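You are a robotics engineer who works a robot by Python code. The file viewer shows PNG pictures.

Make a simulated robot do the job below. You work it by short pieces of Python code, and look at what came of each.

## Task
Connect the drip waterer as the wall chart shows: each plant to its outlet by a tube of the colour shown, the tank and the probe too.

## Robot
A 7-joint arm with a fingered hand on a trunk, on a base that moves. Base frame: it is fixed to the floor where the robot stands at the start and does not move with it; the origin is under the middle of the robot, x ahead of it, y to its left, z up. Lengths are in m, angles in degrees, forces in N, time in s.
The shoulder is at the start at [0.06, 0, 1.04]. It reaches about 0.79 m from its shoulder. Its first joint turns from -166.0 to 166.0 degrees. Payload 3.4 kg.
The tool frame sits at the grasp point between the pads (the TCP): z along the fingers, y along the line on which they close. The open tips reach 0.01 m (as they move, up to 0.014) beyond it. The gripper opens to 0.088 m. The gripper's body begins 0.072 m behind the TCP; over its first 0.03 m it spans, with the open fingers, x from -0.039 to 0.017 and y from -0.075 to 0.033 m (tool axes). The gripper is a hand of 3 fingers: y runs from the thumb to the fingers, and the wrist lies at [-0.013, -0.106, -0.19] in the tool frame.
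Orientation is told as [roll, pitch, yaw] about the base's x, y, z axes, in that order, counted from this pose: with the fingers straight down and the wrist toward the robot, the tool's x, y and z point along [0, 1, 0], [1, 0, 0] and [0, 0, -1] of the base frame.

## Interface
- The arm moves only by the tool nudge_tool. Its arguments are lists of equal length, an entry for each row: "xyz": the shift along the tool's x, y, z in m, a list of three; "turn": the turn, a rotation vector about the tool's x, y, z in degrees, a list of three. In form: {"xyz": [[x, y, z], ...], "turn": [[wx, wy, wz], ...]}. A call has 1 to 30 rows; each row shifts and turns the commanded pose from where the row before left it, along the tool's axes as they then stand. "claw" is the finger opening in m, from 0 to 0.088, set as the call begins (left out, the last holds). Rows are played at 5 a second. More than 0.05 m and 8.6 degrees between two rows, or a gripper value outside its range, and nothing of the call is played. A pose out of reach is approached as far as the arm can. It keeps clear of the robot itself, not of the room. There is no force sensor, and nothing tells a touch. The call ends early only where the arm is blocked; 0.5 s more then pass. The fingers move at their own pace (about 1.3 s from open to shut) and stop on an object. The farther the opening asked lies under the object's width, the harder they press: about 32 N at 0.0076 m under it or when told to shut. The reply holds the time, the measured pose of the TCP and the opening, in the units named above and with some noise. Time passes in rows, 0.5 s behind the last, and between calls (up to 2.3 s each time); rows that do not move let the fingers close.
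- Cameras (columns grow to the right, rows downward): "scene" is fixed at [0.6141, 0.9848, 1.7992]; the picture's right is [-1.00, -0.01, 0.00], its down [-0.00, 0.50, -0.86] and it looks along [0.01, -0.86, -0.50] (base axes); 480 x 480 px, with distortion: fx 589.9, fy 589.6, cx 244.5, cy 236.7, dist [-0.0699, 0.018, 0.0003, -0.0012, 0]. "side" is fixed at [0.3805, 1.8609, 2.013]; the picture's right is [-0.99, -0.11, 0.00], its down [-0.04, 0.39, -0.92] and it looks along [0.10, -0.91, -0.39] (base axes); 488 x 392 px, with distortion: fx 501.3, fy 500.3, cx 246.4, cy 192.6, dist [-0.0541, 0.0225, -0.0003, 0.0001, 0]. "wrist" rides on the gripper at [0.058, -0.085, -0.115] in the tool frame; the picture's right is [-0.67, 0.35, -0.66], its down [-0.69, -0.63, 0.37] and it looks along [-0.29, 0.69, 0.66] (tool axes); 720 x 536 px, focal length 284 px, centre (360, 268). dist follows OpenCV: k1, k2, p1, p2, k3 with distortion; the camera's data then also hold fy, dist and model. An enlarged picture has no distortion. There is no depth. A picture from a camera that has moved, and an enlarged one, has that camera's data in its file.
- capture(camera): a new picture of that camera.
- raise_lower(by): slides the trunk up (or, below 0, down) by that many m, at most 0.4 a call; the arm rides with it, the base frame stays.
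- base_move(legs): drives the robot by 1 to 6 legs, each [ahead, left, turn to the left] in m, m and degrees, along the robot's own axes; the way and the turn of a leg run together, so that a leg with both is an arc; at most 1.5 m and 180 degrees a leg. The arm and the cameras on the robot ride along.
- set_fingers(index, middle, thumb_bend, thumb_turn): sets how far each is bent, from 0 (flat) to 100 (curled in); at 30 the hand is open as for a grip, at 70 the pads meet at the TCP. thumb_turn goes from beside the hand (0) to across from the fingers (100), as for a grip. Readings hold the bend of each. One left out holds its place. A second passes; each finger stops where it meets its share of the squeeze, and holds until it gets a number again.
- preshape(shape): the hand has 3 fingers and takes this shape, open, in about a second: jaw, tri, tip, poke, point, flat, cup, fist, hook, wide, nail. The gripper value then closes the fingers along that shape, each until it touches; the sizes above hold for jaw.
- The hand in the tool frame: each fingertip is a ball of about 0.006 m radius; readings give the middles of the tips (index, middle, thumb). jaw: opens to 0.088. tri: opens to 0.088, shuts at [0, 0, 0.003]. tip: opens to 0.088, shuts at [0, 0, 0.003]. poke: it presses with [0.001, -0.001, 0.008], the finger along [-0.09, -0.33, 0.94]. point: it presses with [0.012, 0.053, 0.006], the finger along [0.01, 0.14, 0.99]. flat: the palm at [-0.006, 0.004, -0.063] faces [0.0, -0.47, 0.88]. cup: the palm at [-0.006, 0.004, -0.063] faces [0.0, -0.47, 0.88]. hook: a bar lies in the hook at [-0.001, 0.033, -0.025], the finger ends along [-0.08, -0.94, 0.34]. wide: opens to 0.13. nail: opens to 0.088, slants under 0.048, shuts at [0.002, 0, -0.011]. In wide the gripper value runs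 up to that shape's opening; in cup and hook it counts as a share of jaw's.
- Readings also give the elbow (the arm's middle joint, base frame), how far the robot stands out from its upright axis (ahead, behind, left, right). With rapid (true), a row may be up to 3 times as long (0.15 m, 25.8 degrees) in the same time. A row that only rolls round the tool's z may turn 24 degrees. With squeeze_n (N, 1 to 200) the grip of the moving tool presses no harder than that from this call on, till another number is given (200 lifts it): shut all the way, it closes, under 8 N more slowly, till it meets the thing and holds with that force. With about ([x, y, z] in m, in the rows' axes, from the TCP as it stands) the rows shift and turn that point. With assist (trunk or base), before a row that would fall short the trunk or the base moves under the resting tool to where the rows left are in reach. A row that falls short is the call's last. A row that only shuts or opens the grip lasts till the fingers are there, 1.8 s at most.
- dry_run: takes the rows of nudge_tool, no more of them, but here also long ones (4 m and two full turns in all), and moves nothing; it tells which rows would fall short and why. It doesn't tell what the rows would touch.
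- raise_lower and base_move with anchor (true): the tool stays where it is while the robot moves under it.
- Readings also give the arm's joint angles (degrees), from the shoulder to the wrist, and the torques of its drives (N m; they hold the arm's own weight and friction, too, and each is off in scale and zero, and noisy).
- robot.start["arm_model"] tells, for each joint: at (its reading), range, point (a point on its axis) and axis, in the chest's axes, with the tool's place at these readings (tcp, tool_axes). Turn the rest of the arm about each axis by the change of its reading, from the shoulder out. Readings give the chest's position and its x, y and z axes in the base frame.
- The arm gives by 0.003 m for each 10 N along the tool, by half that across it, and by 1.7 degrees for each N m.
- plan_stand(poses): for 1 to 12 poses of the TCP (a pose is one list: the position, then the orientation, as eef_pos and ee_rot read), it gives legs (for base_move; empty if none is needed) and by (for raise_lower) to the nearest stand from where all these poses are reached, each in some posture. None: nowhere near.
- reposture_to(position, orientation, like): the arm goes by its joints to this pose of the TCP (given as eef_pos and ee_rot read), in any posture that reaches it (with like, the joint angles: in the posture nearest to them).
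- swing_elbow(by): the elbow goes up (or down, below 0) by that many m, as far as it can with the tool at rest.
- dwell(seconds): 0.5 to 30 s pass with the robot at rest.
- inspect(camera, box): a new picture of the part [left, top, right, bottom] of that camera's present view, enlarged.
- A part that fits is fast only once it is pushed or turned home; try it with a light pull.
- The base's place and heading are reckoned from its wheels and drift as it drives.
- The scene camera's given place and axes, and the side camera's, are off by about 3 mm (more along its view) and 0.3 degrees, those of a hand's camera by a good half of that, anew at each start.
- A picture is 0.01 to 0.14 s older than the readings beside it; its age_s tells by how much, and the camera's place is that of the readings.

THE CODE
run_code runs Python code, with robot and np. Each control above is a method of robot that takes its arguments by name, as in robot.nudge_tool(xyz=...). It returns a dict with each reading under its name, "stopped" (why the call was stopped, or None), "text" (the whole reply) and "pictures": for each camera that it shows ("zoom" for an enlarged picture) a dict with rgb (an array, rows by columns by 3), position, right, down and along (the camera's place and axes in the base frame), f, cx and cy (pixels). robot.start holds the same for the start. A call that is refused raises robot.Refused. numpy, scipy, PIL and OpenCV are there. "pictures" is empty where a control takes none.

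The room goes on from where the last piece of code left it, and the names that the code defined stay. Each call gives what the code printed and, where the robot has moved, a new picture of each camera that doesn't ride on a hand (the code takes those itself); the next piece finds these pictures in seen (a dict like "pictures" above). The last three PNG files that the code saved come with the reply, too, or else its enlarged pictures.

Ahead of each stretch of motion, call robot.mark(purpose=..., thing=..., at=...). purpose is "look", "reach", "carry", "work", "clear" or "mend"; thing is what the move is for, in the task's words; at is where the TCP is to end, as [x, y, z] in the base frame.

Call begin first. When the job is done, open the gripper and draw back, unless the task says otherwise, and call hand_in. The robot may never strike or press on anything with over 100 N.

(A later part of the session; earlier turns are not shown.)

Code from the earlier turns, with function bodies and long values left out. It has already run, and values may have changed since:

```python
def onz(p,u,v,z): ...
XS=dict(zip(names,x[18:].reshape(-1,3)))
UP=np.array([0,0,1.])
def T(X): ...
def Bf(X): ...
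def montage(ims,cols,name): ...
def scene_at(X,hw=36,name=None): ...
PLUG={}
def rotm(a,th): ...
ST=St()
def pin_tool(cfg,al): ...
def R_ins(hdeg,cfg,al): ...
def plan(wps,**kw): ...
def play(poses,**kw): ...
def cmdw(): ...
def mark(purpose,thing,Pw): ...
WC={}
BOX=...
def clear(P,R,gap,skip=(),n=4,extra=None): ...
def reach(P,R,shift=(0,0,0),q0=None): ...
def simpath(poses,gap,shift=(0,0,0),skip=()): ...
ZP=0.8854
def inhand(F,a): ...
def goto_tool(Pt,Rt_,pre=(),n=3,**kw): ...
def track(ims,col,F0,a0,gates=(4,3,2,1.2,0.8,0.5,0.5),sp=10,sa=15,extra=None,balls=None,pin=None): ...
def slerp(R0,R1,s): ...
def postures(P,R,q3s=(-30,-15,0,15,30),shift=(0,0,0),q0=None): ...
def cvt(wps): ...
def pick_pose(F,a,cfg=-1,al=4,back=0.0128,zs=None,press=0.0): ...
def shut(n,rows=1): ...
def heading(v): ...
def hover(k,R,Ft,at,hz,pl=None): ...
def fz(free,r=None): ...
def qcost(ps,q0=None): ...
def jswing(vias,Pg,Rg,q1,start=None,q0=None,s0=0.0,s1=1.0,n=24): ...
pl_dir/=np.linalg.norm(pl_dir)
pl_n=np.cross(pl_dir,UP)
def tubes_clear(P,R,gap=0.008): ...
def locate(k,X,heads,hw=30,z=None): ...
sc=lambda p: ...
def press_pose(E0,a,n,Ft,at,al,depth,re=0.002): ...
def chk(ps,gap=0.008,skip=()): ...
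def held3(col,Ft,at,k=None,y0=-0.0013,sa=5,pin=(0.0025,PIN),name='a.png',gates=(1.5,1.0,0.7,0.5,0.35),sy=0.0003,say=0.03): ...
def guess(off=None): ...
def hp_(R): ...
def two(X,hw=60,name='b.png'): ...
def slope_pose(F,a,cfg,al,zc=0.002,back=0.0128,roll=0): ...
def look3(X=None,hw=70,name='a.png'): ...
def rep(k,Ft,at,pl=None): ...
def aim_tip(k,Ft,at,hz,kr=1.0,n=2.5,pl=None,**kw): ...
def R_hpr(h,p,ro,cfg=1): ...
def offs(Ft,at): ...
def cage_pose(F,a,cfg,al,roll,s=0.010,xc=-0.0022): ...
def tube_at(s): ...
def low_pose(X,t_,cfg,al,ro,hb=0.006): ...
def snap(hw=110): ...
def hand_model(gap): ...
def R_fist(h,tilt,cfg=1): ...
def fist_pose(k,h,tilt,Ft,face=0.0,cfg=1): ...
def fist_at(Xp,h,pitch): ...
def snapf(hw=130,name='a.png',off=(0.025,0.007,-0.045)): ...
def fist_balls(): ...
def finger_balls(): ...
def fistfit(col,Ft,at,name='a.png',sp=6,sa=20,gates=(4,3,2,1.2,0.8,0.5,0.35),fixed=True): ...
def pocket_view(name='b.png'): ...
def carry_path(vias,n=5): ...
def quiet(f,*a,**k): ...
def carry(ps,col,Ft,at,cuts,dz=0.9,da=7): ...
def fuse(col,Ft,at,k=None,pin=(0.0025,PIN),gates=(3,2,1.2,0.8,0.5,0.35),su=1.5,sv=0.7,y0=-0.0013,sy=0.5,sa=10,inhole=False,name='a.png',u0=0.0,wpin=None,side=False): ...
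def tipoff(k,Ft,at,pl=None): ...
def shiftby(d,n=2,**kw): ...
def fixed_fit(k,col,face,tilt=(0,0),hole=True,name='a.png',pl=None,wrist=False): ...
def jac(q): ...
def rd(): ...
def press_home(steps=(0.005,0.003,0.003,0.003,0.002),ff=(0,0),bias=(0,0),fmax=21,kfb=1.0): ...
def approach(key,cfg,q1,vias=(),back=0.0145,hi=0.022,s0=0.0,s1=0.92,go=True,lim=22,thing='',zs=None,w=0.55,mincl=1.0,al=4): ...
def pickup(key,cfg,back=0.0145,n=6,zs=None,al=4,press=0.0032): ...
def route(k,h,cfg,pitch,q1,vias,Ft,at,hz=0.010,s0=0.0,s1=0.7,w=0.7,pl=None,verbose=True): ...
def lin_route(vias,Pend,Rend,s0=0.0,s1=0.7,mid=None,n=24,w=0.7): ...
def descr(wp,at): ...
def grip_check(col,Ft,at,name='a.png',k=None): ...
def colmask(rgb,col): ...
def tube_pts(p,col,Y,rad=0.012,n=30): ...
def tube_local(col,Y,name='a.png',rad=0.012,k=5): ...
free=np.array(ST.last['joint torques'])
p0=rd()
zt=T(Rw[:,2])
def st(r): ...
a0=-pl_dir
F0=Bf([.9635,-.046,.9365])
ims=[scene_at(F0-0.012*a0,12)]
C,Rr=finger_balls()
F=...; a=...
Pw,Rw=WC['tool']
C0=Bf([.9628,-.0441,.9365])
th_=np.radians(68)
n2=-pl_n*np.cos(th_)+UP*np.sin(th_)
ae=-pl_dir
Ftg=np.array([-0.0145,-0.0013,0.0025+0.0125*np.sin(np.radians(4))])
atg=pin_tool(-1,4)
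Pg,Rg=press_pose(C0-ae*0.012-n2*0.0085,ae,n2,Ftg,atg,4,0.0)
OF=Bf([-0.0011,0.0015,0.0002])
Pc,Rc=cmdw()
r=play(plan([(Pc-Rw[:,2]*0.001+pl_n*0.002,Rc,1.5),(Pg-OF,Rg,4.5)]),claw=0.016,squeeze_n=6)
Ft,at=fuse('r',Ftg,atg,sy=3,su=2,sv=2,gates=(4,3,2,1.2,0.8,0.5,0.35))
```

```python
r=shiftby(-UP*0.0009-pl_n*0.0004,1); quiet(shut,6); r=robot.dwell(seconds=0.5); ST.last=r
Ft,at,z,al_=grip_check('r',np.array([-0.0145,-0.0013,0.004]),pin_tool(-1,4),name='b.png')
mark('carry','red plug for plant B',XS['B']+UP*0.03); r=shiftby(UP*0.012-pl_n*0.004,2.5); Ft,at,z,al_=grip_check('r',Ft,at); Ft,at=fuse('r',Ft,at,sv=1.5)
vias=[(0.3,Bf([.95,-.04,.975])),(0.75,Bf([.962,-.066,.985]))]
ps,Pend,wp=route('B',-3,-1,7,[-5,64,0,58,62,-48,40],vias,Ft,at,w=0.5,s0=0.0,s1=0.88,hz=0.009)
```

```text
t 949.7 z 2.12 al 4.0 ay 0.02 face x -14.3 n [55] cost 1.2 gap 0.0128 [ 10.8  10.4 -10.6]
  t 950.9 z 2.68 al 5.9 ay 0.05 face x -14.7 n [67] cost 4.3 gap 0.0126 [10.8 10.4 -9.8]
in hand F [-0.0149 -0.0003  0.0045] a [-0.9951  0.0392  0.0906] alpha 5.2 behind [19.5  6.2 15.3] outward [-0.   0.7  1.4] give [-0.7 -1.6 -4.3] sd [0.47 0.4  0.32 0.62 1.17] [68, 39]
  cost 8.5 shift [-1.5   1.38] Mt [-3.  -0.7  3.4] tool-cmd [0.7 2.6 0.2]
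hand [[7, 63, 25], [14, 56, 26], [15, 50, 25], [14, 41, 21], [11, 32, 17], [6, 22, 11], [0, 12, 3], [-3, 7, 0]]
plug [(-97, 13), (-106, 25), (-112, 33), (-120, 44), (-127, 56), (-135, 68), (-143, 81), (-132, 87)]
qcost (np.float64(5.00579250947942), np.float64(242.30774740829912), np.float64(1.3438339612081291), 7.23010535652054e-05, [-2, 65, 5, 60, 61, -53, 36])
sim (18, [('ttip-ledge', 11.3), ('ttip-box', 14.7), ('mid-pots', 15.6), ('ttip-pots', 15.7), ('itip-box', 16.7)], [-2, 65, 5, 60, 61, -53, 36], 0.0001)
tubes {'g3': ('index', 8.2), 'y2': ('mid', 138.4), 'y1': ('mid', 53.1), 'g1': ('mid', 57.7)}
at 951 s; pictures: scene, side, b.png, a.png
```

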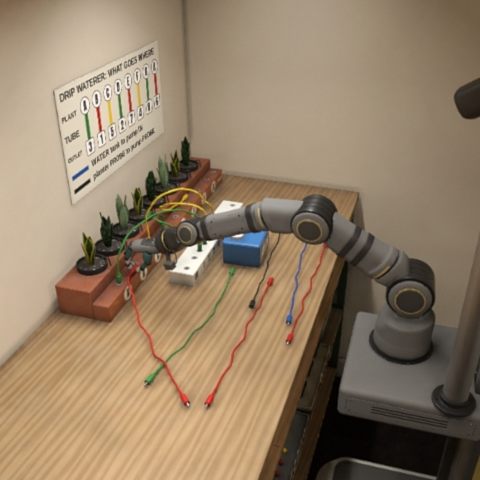

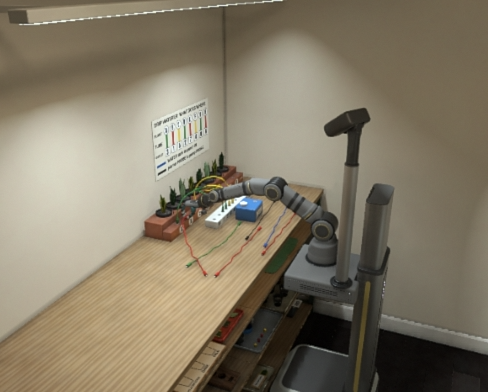

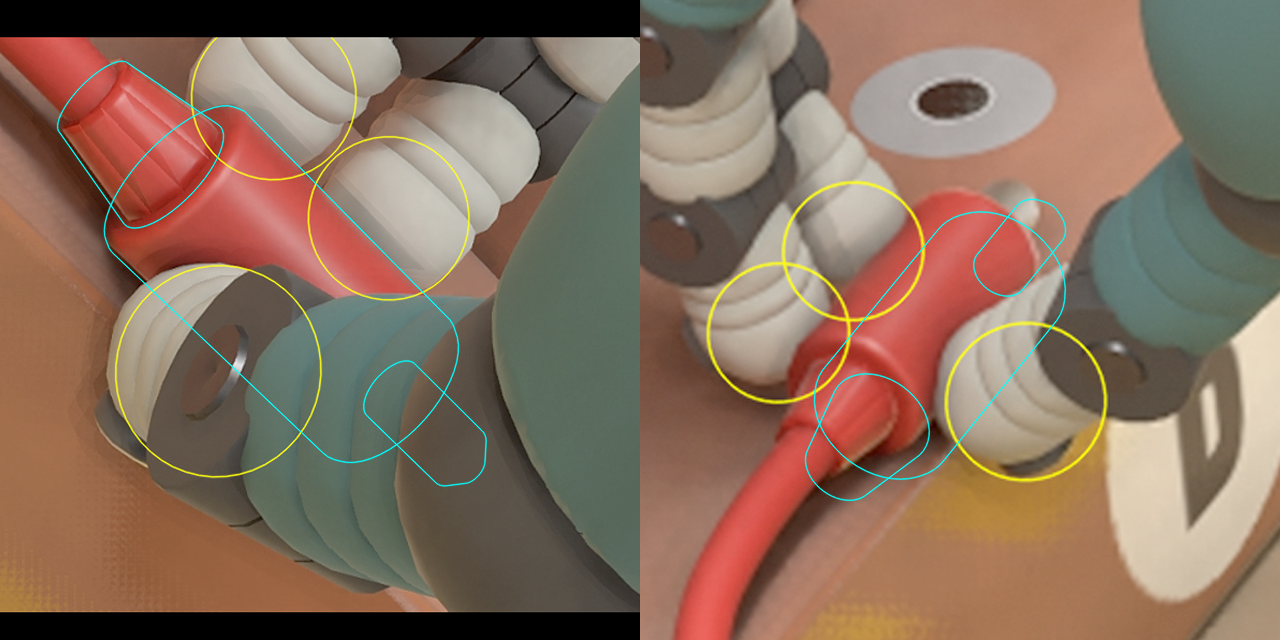

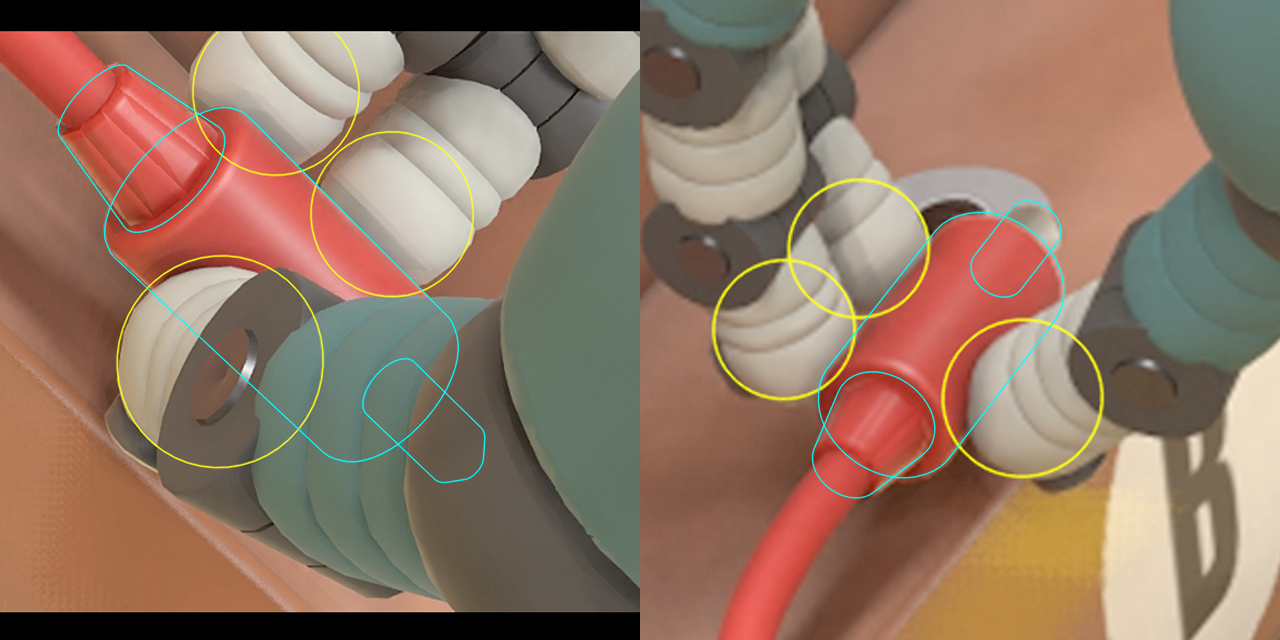

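```python
Pw,Rw=WC['tool']; Rend=R_ins(-3,-1,7); Pend=hover('B',Rend,Ft,at,0.009)
mid=rotm(UP,np.radians(8))@rotm(pl_dir,np.radians(-45))@Rw
if np.degrees(np.arcsin(-mid[2,2]))>60: mid=rotm(UP,np.radians(8))@rotm(pl_dir,np.radians(45))@Rw
vias=[(0.3,Bf([.945,-.045,.98])),(0.75,Bf([.958,-.068,.985]))]
wp=lin_route(vias,Pend,Rend,0,0.88,mid=mid,w=0.55); descr(wp,at); ps=plan(cvt(wp)); chk(ps)
if qcost(ps)[0]<20 and simpath(ps,0.008)[1][0][1]>5 and qcost(ps)[3]<0.001:
    quiet(shut,8); n=len(ps); Ft,at=carry(ps,'r',Ft,at,[n//2],dz=2,da=14); two(Bf([.93,-.02,1.0]),55)
```

```text
hand [[-2, 56, 34], [2, 45, 45], [5, 35, 52], [6, 26, 51], [5, 17, 41], [2, 11, 24], [-3, 7, 1], [-3, 7, 0]]
plug [(-87, 2), (-87, 7), (-89, 15), (-92, 27), (-95, 43), (-98, 63), (-123, 86), (-132, 87)]
qcost (np.float64(17.78087176904816), np.float64(403.65062909983214), np.float64(0.5208782252296511), 6.543881417061959e-05, [25, 84, 66, 60, 17, -70, 12])
sim (20, [('ttip-ledge', 12.0), ('ttip-box', 14.7), ('ttip-pots', 15.7), ('itip-box', 16.7), ('mid-pots', 17.1)], [25, 84, 66, 60, 17, -70, 12], 0.0001)
tubes {'g3': ('index', 10.9), 'y2': ('mid', 134.5), 'y1': ('mid', 52.7), 'g1': ('mid', 53.4)}
  t 951.6 z 2.76 al 5.8 ay 0.04 face x -14.8 n [71] cost 4.3 gap 0.0119 [10.8 12.5 -9.3]
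  t 954.2 z 3.23 al 5.2 ay 0.02 face x -14.9 n [0] cost 0.1 gap 0.0115 [10.5 12.1 -8.7]
halt at row 10 of 20 None
t 954.2 stopped None TCP(dtz) [ 0.9535 -0.0607  0.9821] off cmd mm [ 1.   1.4 -0.9] deg [ 0.2 -0.  -0.2] gap 0.0115
  q [33.8, 66.5, 46.6, 82.4, -1.3, -61.3, -3.6] tq [0.1, -11.05, 4.03, -4.93, -0.34, -0.76, 0.09] elbow [ 0.4905 -0.1198  1.1271] tips [[0.0049, 0.0105, 0.0029], [-0.0107, 0.0121, 0.0038], [0.0002, -0.0087, 0.0008]] [67.0, 64.0, 64.0, 100.0]
at 955 s; pictures: scene, side, a.png, b.png
```

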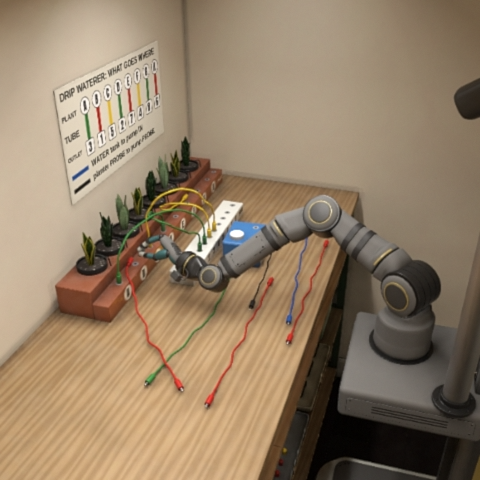

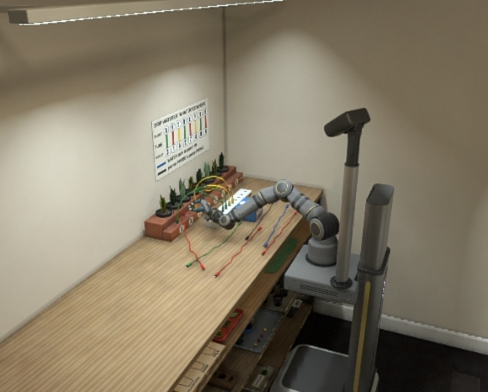

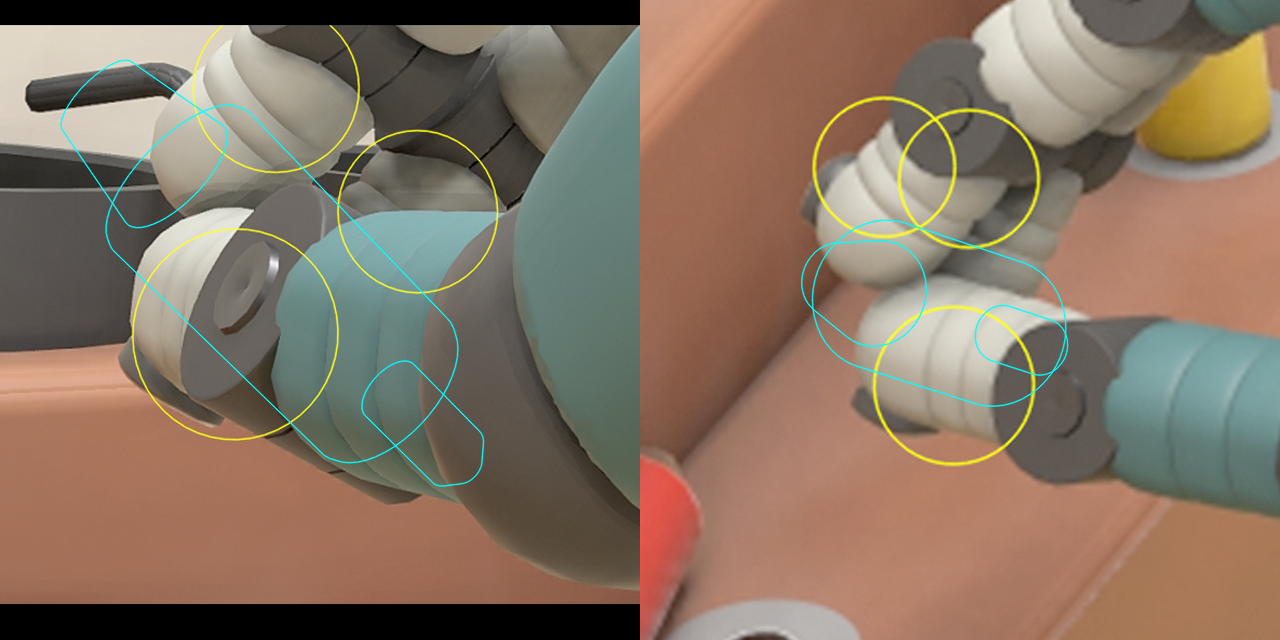

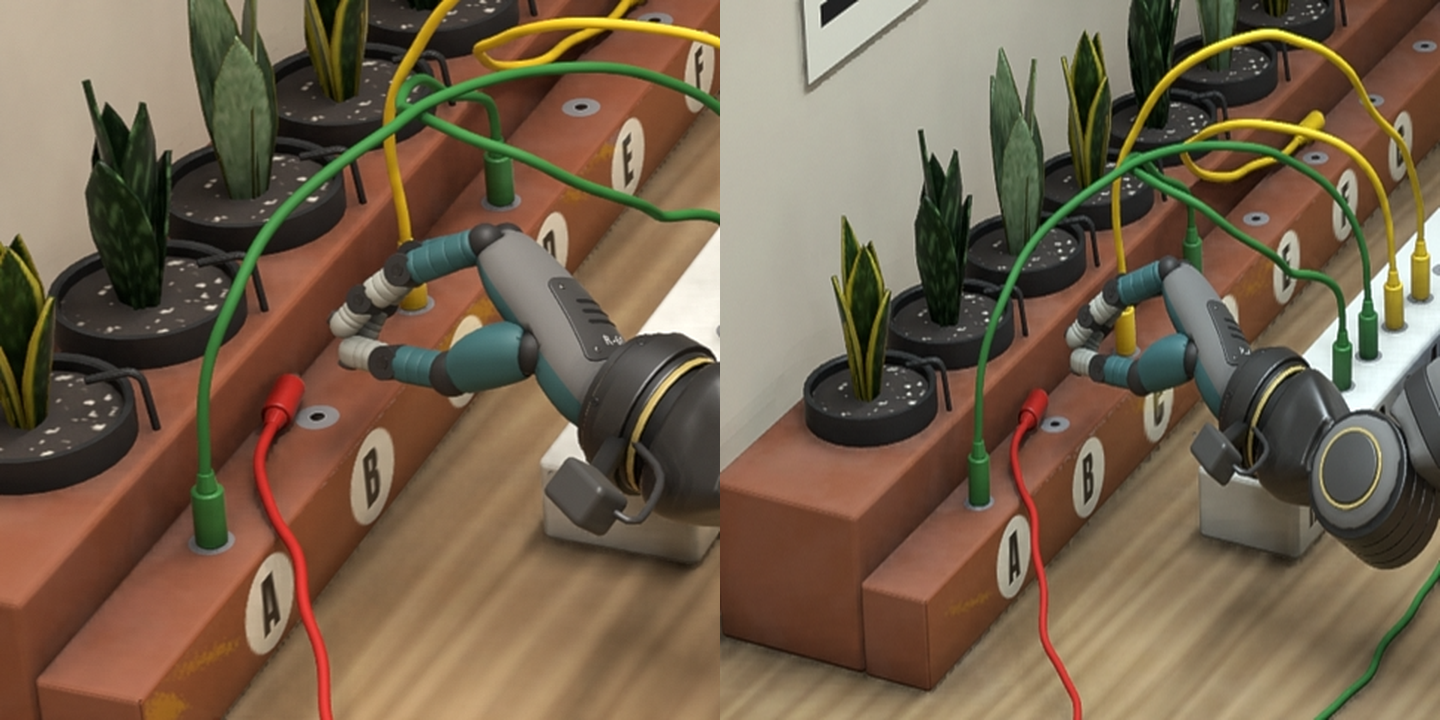

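```python
sp_=sc(robot.capture(camera='scene')['pictures']['scene']); X=onz(sp_,133,265,.9365); print(T(X)); im=locate('r1b',X,[-100,-85,-70],hw=7,z=.9365); montage([im],1,'a.png'); F,a=PLUG['r1b']; print(T(F-0.024*a),BOX['box'],BOX['pots'])
def R_edge(pitch,yaw=0,cfg=-1,ae=None):
    ae=rotm(UP,np.radians(yaw))@(-pl_dir if ae is None else ae); x=cfg*ae; w=np.cross(-UP,x); p=np.radians(pitch); z=w*np.cos(p)-UP*np.sin(p); return np.c_[x,np.cross(z,x),z]
def ftip(claw): return np.array([-0.002,claw/2+0.006,0.003])
M=F-0.0125*a
for p,cl in ((60,0.05),(66,0.044),(70,0.05)):
    R=R_edge(p,heading(a)+90); tip=M+pl_n*(0.998-T(M)[0]); tip[2]=.939; P=tip-R@ftip(cl); print(p,cl,T(P),hp_(R),reach(P,R)[0],clear(P,R,cl,n=5),[(k,n,float(v)) for k,n,v in tubes_clear(P,R,cl) if v<40],[np.round(q).astype(int).tolist() for q in postures(P,R,q3s=(0,))[:1]])
```

```text
[ 0.98   -0.0575  0.9365]
r1b [ 0.9985 -0.0826  0.9364] yaw -77.8 pitch -0.4 [109] 5.8
[ 0.9935 -0.0592  0.9366] (1.005, 1.104, -0.733, 0.123, 0, 0.963) (1.006, 1.1, -0.68, 0.07, 0, 0.996)
60 0.05 [ 0.9699 -0.0744  0.9261] [12, 60, 30, -78] 0.531 [('mid-box', -3.8), ('mid-pots', -2.8), ('mtip-box', -0.9), ('mtip-pots', 0.1), ('itip-ledge', 2.6)] [] [[13, 59, 0, 59, -84, -23, 73]]
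66 0.044 [ 0.9714 -0.0741  0.9304] [12, 66, 24, -78] 0.544 [('mid-box', -5.9), ('mid-pots', -4.9), ('mtip-box', -0.9), ('mtip-pots', 0.1), ('itip-ledge', 2.7)] [('g3', 'flange', 30.0)] [[13, 60, 0, 52, 67, 23, -78]]
70 0.05 [ 0.9681 -0.0748  0.9312] [12, 70, 20, -78] 0.55 [('mid-box', -5.9), ('mid-pots', -4.9), ('mtip-box', -0.9), ('mtip-pots', 0.1), ('itip-ledge', 2.7)] [('g3', 'flange', 23.1)] [[12, 61, 0, 48, 52, 26, -63]]
at 955 s; pictures: a.png
```

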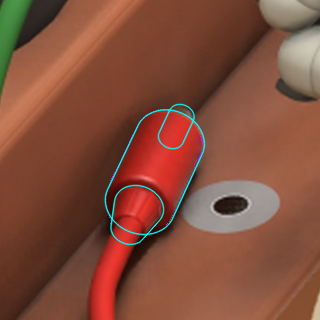

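```python
s2=scene_at(Bf([.93,.08,.91]),34); im=np.asarray(s2['rgb']).copy()
Yg=np.array([onz(sp_,u,v,z) for u,v,z in ((131.5,287,.932),(134,297,.922),(136,308,.910),(139.5,318,.900),(145,329,.892),(149,340,.886))]); print(T(Yg))
Xh=(Yg[2]+Yg[3])/2; th=Yg[3]-Yg[2]; th/=np.linalg.norm(th); _,Rh=slope_pose(Xh,th,1,8); Pa=Xh-Rh[:,2]*0.04; q1=postures(Pa,Rh,q3s=(0,),q0=[-5,50,0,60,20,35,-40])[0]; print(hp_(Rh),np.round(q1),reach(Pa,Rh)[0])
wp=jswing([(0.35,Bf([.90,-0.03,.99])),(0.85,Pa+UP*0.015)],Pa,Rh,q1,s0=0.1,s1=0.95); ps=plan(cvt([(P,R,0.5) for P,R,_ in wp])); chk(ps,0.026)
if qcost(ps)[0]<22 and simpath(ps,0.026)[1][0][1]>5:
    mark('mend','red tube for plant B',Xh); r=play(ps,claw=0.026,squeeze_n=20); quiet(guess); Yl=tube_local('r',Yg,rad=0.02); print(np.round(T(Yl[::6]),4))
```

```text
[[0.9417 0.0304 0.932 ]
 [0.9236 0.0553 0.922 ]
 [0.907  0.081  0.91  ]
 [0.8879 0.1033 0.9   ]
 [0.862  0.129  0.892 ]
 [0.8393 0.1568 0.886 ]]
[-49, 79, 0, -49] [ -6.  49.   0.  58.  21.  39. -51.] 0.533
qcost (np.float64(8.318713625469865), np.float64(373.1761982670421), np.float64(3.58072745035252), 8.314979894136451e-05, [-2, 49, 7, 57, 13, 38, -48])
sim (18, [('flange-pump', 31.8), ('ttip-ledge', 35.7), ('mid-ledge', 37.2), ('wrist-table', 39.6), ('thumb-ledge', 40.2)], [-2, 49, 7, 57, 13, 38, -48], 0.0001)
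tubes {'g3': ('mid', 32.3), 'y2': ('mid', 144.7), 'y1': ('mid', 57.6), 'g1': ('mid', 60.3)}
t 959.3 stopped None TCP(dtz) [0.8953 0.096  0.9462] off cmd mm [1.7 0.7 0.9] deg [ 0.1  0.1 -0.1] gap 0.0235
  q [-1.9, 50.2, 6.8, 55.2, 12.7, 39.7, -47.0] tq [0.6, -11.81, 1.15, -6.81, 0.14, -0.52, 0.0] elbow [0.4921 0.0084 1.1853] tips [[0.0051, 0.0199, 0.0039], [-0.0087, 0.019, 0.0035], [-0.0005, -0.0189, 0.003]] [58.0, 58.0, 59.0, 100.0]
[30, 30, 30]
cost 100.3 L 0.188
[[0.9529 0.0164 0.9316]
 [0.9392 0.0303 0.9233]
 [0.928  0.0455 0.9158]
 [0.9183 0.061  0.9093]
 [0.9089 0.0755 0.9039]
 [0.899  0.0879 0.8998]
 [0.8876 0.0978 0.8971]
 [0.8756 0.1076 0.8946]
 [0.8637 0.1199 0.8914]
 [0.8529 0.1374 0.8862]]
at 959 s; pictures: scene, side, a.png
```

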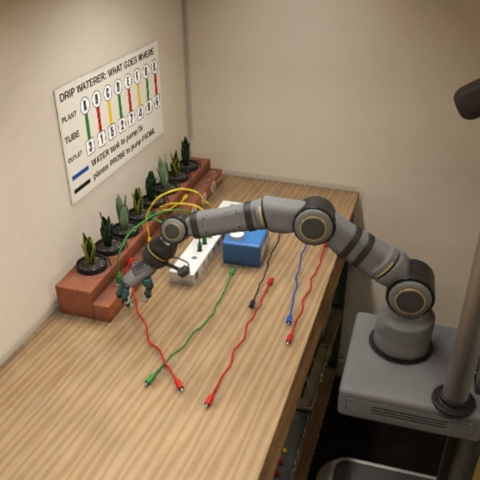

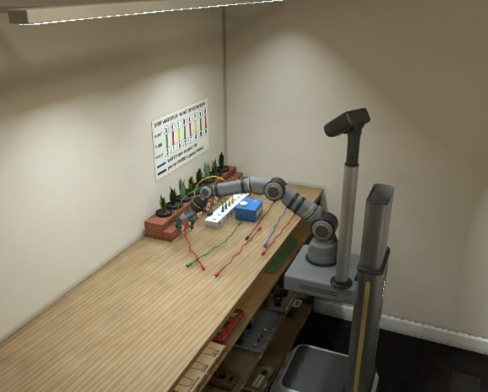

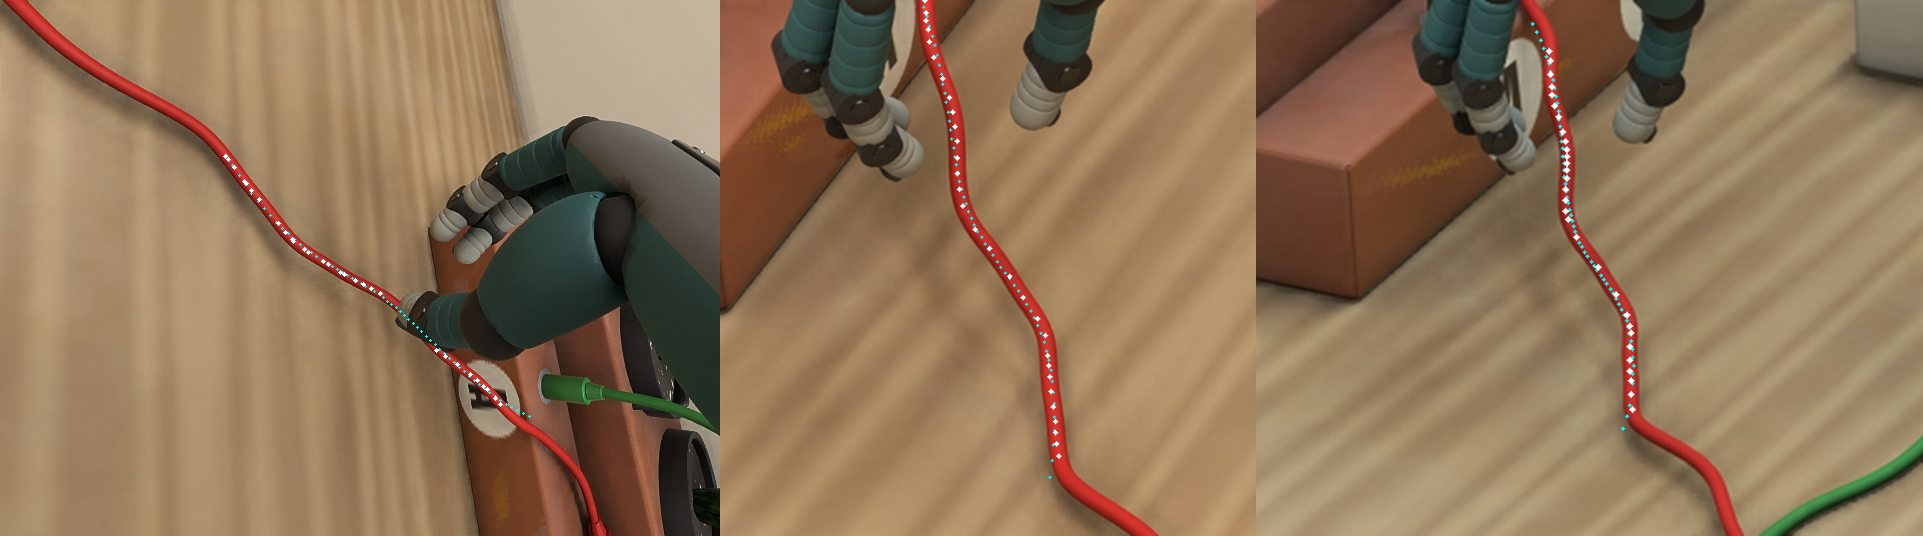

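```python
i=21; Xh=Yl[i]; th=Yl[i+3]-Yl[i-3]; th/=np.linalg.norm(th); _,Rh=slope_pose(Xh,th,1,4); Ph=Xh-Rh@np.array([-0.002,-0.001,0.0015]); print(T(Xh),hp_(Rh),reach(Ph,Rh)[0],clear(Ph,Rh,0.026,n=2))
r=quiet(goto_tool,Ph,Rh,pre=[(Ph-Rh[:,2]*0.025,Rh,3)],n=3,claw=0.024); quiet(guess); Pw,Rw=WC['tool']
Yl2=tube_local('r',Yl[6:38],name='c.png',k=5); L=(Yl2-Pw)@Rw; j=np.abs(L[:,0]+0.002).argmin(); print('tube in hand',np.round(L[j]*1000,1)); e=L[j]-np.array([L[j][0],-0.001,0.0018])
if np.linalg.norm(e)<0.008:
    if np.linalg.norm(e)>0.0015: shiftby(Rw@e,1.5)
    r=quiet(shut,7,2); r=robot.dwell(seconds=0.5); ST.last=r; print(r['fingertips']); quiet(guess)
    R1=R_ins(-66,1,84); R2=R_ins(-72,1,90); wp=[(Bf([.895,.095,.945]),slerp(Rh,R1,0.5),3),(Bf([.845,.17,.955]),R1,4),(Bf([.825,.205,.925]),R2,3),(Bf([.822,.21,.90]),R2,3)]
    r=play(plan(cvt(wp))); quiet(guess); two(Bf([.84,.15,.90]),75)
```

```text
[0.9136 0.0684 0.9064] [-57, 77, 0, -57] 0.538 [('mid-ledge', 4.2), ('mtip-ledge', 19.8)]
[30, 30, 30]
cost 10.6 L 0.09
tube in hand [-1.8 -1.3  0.8]
[[0.0058, 0.0012, 0.0032], [-0.0084, 0.0014, 0.0039], [0.0014, -0.0076, 0.0023]]
t 967.0 stopped None TCP(dtz) [0.8244 0.2093 0.9024] off cmd mm [1.4 1.8 1.4] deg [ 0.1 -0.1 -0.2] gap 0.0
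  q [-27.6, 42.1, -10.8, 77.8, 12.0, 23.7, -5.6] tq [0.51, -10.92, -0.08, -7.31, 0.02, -0.49, 0.03] elbow [0.4522 0.0859 1.2132] tips [[0.0058, 0.0012, 0.0032], [-0.0084, 0.0014, 0.0039], [0.0014, -0.0076, 0.0023]] [71.0, 71.0, 70.0, 100.0]
at 967 s; pictures: scene, side, c.png, b.png
```

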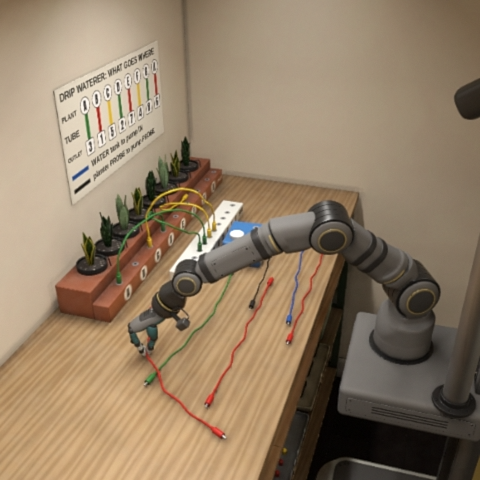

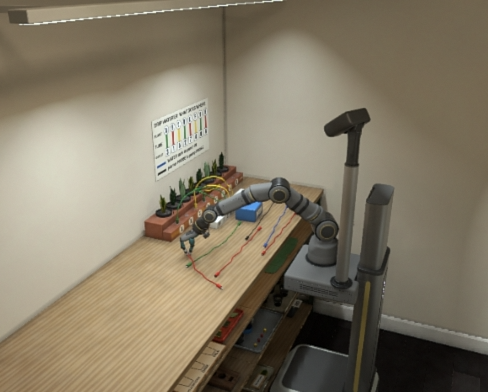

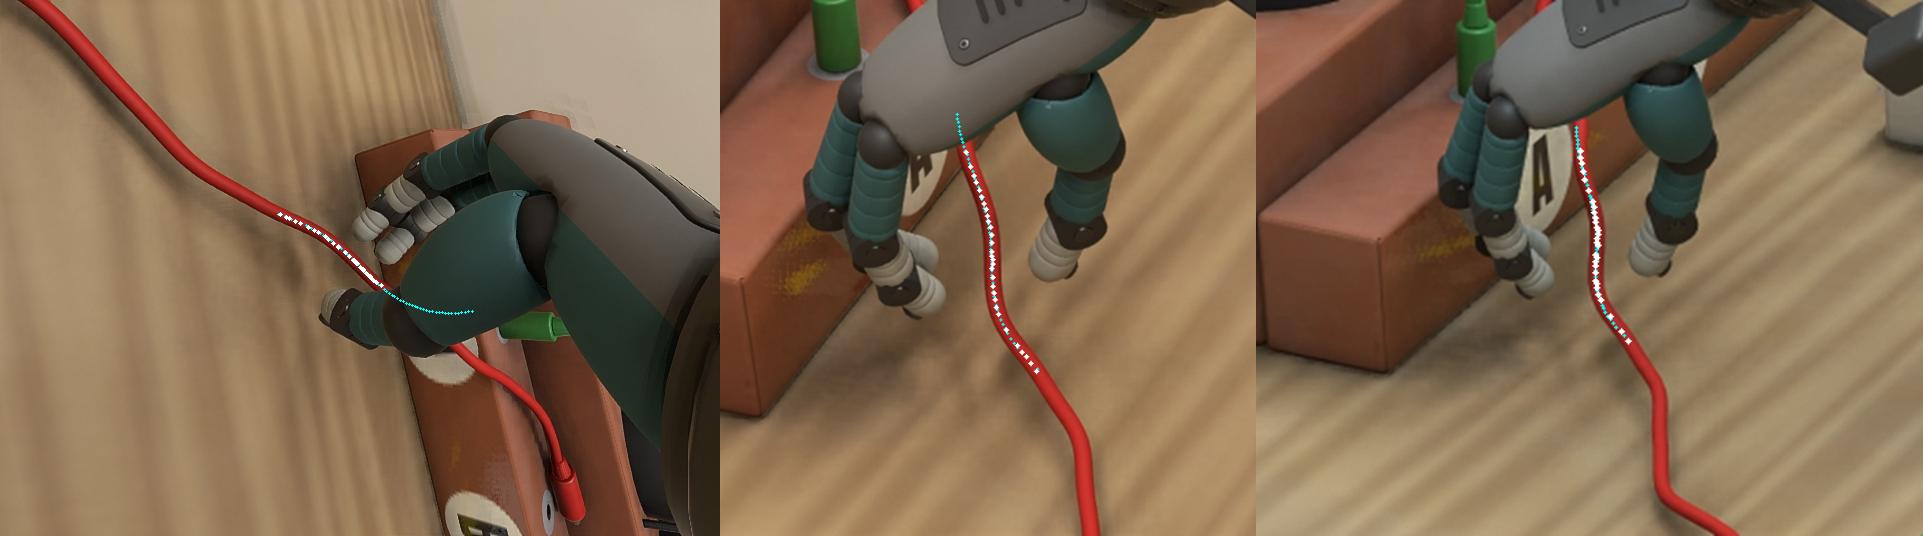

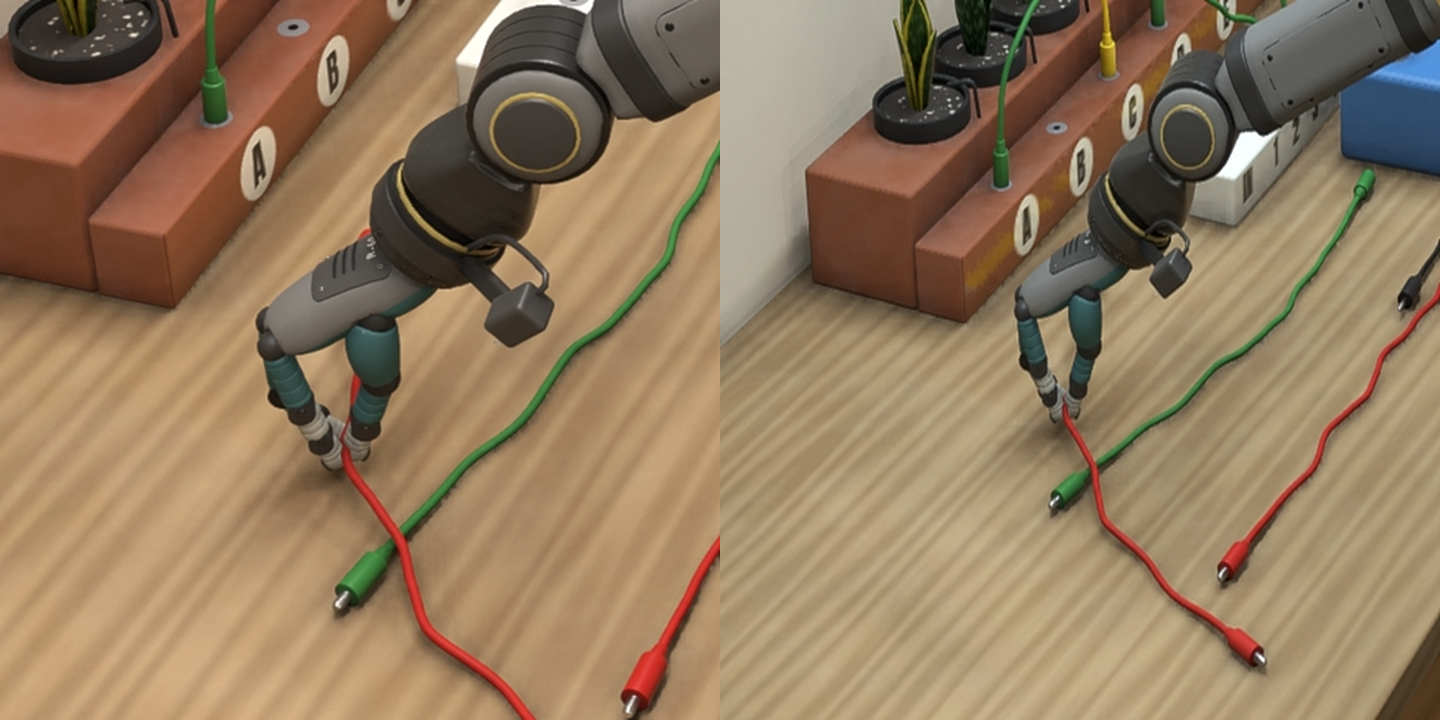

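```python
def ytips():
    tp=np.array(ST.last['fingertips']); return (tp[2,1]+(tp[0,1]+tp[1,1])/2)/2+0.0004
def grip_check(col,Ft,at,name='a.png',k=None):
    quiet(guess); F2,a2=quiet(held3,col,Ft,at,k=k,name=name,gates=(2,1.2,0.8,0.5,0.35),sa=8,say=0.12,y0=ytips()); M=F2-0.012*a2; tp=np.array(ST.last['fingertips']); e=np.cross(a2,[0,1,0.]); e/=np.linalg.norm(e); e*=np.sign(e[2])
    z=(M[2]+(-0.001-M[0])*a2[2]/a2[0])*1000; al=np.degrees(np.arctan2(a2[2],abs(a2[0]))); print('  t',ST.last['clock'],'z',round(z,2),'al',round(al,1),'ay',round(a2[1],2),'face x',round(F2[0]*1000,1),'out',np.round((F2-tp)@e*1000,1),'n',WC['ne'],'gap',ST.last['finger_gap'],'y',np.round(tp[:,1]*1000,1),'tz',np.round(tp[:,2]*1000,1)); return F2,a2,z,al
Pc,Rc=cmdw(); mark('reach','red plug for plant B',Bf([.885,.06,.89]))
r=quiet(play,plan([(Pc-UP*0.004,Rc,2.5),(Pc+UP*0.025,Rc,2),(Bf([.875,.085,.945]),R_ins(-73,1,92),4)]),claw=0.026,squeeze_n=20); quiet(guess)
sp_=sc(robot.capture(camera='scene')['pictures']['scene']); X=onz(sp_,146,311,ZP); im=locate('r1b',X,[-95,-80,-65,-50],hw=10); montage([im],1,'b.png')
F,a=PLUG['r1b']; Pk,Rk=pick_pose(F,a,cfg=-1,al=1,back=0.0122); print(reach(Pk,Rk)[0],clear(Pk,Rk,0.023))
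r=quiet(goto_tool,Pk+UP*0.02,Rk,n=3,claw=0.022); quiet(guess); Ft,at=inhand(F,a); Ft,at=fuse('r',Ft,at,sy=5,su=2,sv=2,wpin=False)
```

```text
r1b [0.8866 0.0438 0.8853] yaw -87.4 pitch -0.5 [130] 6.3
0.516 [('mtip-table', 1.3), ('mid-table', 6.6), ('mid-ledge', 25.9), ('index-ledge', 36.8)]
in hand F [-0.0142  0.0002  0.0268] a [-0.9994  0.0068  0.0353] alpha 2.0 behind [20.1  6.2 15.8] outward [22.8 23.3 24.3] give [16.2 16.4 16.7] sd [0.29 0.29 0.58 0.59 0.55] [103, 126]
  cost 6.8 shift [-0.59  1.34] Mt [-2.2  0.1 26.4] tool-cmd [-0.1  2.1  0.1]
at 972 s; pictures: scene, side, b.png, a.png
```

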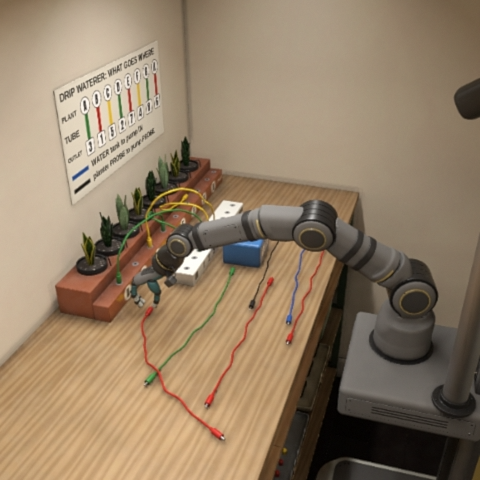

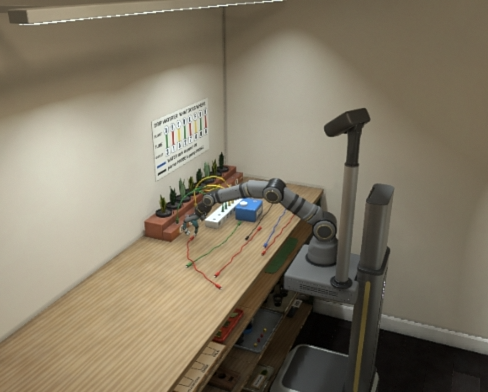

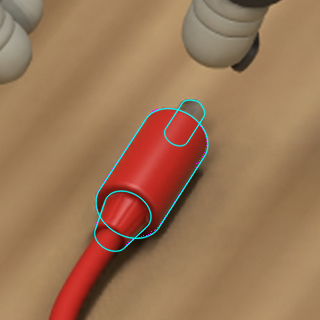

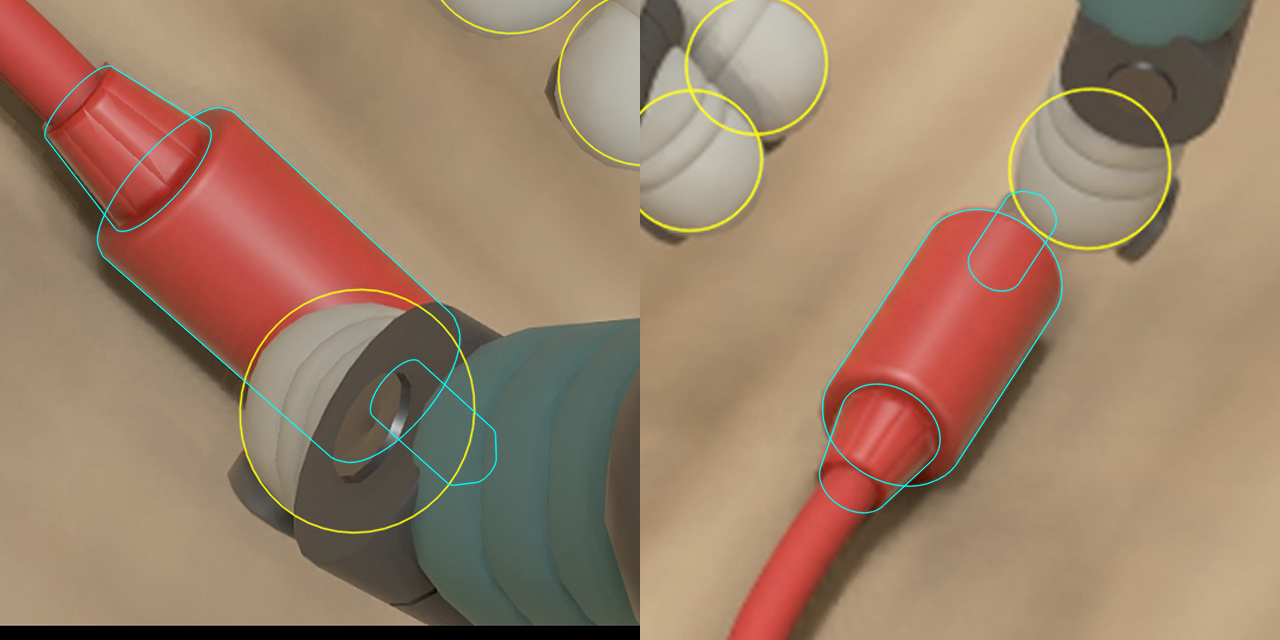

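```python
def down_pinch(col,Ft,at,cfg,back=0.0122,press=0.0025,n=11,zc=0.0043):
    Pw,Rw=WC['tool']; M=Ft-back*at; dz=(M[2]-zc); e=Rw@np.array([M[0]+0.002,M[1]+0.0008,0])+Rw[:,2]*dz; Pc,Rc=cmdw()
    yaw=np.arctan2(at[1]*cfg,abs(at[0])); R2=rotm(Rw[:,2],yaw)@Rc if abs(yaw)>0.03 else Rc
    r=quiet(play,plan([(Pc+e+UP*0.008,R2,2),(Pc+e-UP*press,R2,2.5)])); print('down',rd(),np.round((rd()-T(cmdw()[0]))*1000,1),r['stopped'])
    quiet(shut,7); quiet(shut,n); r=robot.dwell(seconds=0.5); ST.last=r
    F1,a1,z,al_=grip_check(col,np.array([cfg*back-0.002,-0.001,0.005]),pin_tool(cfg,2),name='b.png')
    Pc,Rc=cmdw(); r=quiet(play,plan([(Pc+UP*0.007,Rc,2),(Pc+UP*0.018,Rc,1.5)])); return grip_check(col,F1,a1)
Ft,at,z,al_=down_pinch('r',Ft,at,-1)
def edge_pose(C,ae,cfg,pitch,Ft,at,dz):
    R=R_edge(pitch,0,cfg,ae); return C+UP*dz-R@(Ft-0.012*at),R
Ce=Bf([.9638,.082,.9365]); Pe,Re=edge_pose(Ce,-pl_dir,-1,77,Ft,at,0.005); print(reach(Pe,Re)[0],clear(Pe-UP*0.007,Re,0.008))
wp=[(WC['tool'][0]+UP*0.03+pl_n*0.012,slerp(WC['tool'][1],Re,0.4),2),(Pe+UP*0.008-pl_n*0.02,Re,2.5),(Pe,Re,2)]; ps=plan(cvt(wp)); chk(ps)
if z<5.6 and simpath(ps,0.008)[1][0][1]>2 and WC['ne'][0]>40:
    mark('carry','red plug for plant B',Pe); r=quiet(play,ps); Ft,at,z,al_=grip_check('r',Ft,at); Ft,at=fuse('r',Ft,at,y0=ytips(),sv=1.5,name='c.png'); Pw,Rw=WC['tool']; print('plug',T(Pw+Rw@(Ft-0.012*at)))
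```

```text
down [0.888  0.0572 0.89  ] [0.7 2.  3.6] None
  t 975.9 z 4.64 al 3.5 ay -0.0 face x -14.6 out [1.2 1.6 3. ] n [53] gap 0.0092 y [  7.8   7.5 -11.6] tz [3.1 3.6 1.6]
  t 977.2 z 4.96 al 7.3 ay 0.03 face x -14.7 out [1.2 2.5 3.2] n [50] gap 0.0091 y [  7.8   7.5 -11.6] tz [3.1 3.6 1.6]
0.554 [('ttip-ledge', 0.3), ('mtip-ledge', 2.7), ('itip-ledge', 3.0), ('mid-pots', 3.8)]
qcost (np.float64(5.718683948562742), np.float64(74.71210511880969), np.float64(23.20272558486135), 3.2173553691954494e-05, [-15, 60, -19, 44, 13, 27, 4])
sim (8, [('mid-pots', 2.4), ('ttip-ledge', 6.3), ('mid-box', 7.6), ('mtip-ledge', 10.7), ('itip-ledge', 16.3)], [-15, 60, -19, 44, 13, 27, 4], 0.0)
tubes {'g3': ('mid', 37.2), 'y2': ('flange', 264.8), 'y1': ('palm', 184.0), 'g1': ('palm', 192.2)}
  t 979.3 z 5.26 al 4.3 ay 0.08 face x -14.7 out [2.  2.3 2.7] n [55] gap 0.0085 y [  8.5   7.5 -12. ] tz [2.8 3.6 2.5]
in hand F [-0.015  -0.0015  0.0052] a [-0.9994 -0.0015 -0.0334] alpha -1.9 behind [19.9  4.8 13.9] outward [3.  1.7 3.1] give [-2.1 -3.4 -2.3] sd [0.46 0.37 0.46 0.83 1.24] [50, 38]
  cost 5.8 shift [-0.01  1.19] Mt [-3.  -1.5  5.6] tool-cmd [-0.6  1.9 -0. ]
plug [0.9643 0.0812 0.9421]
at 980 s; pictures: scene, side, b.png, a.png, c.png
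```

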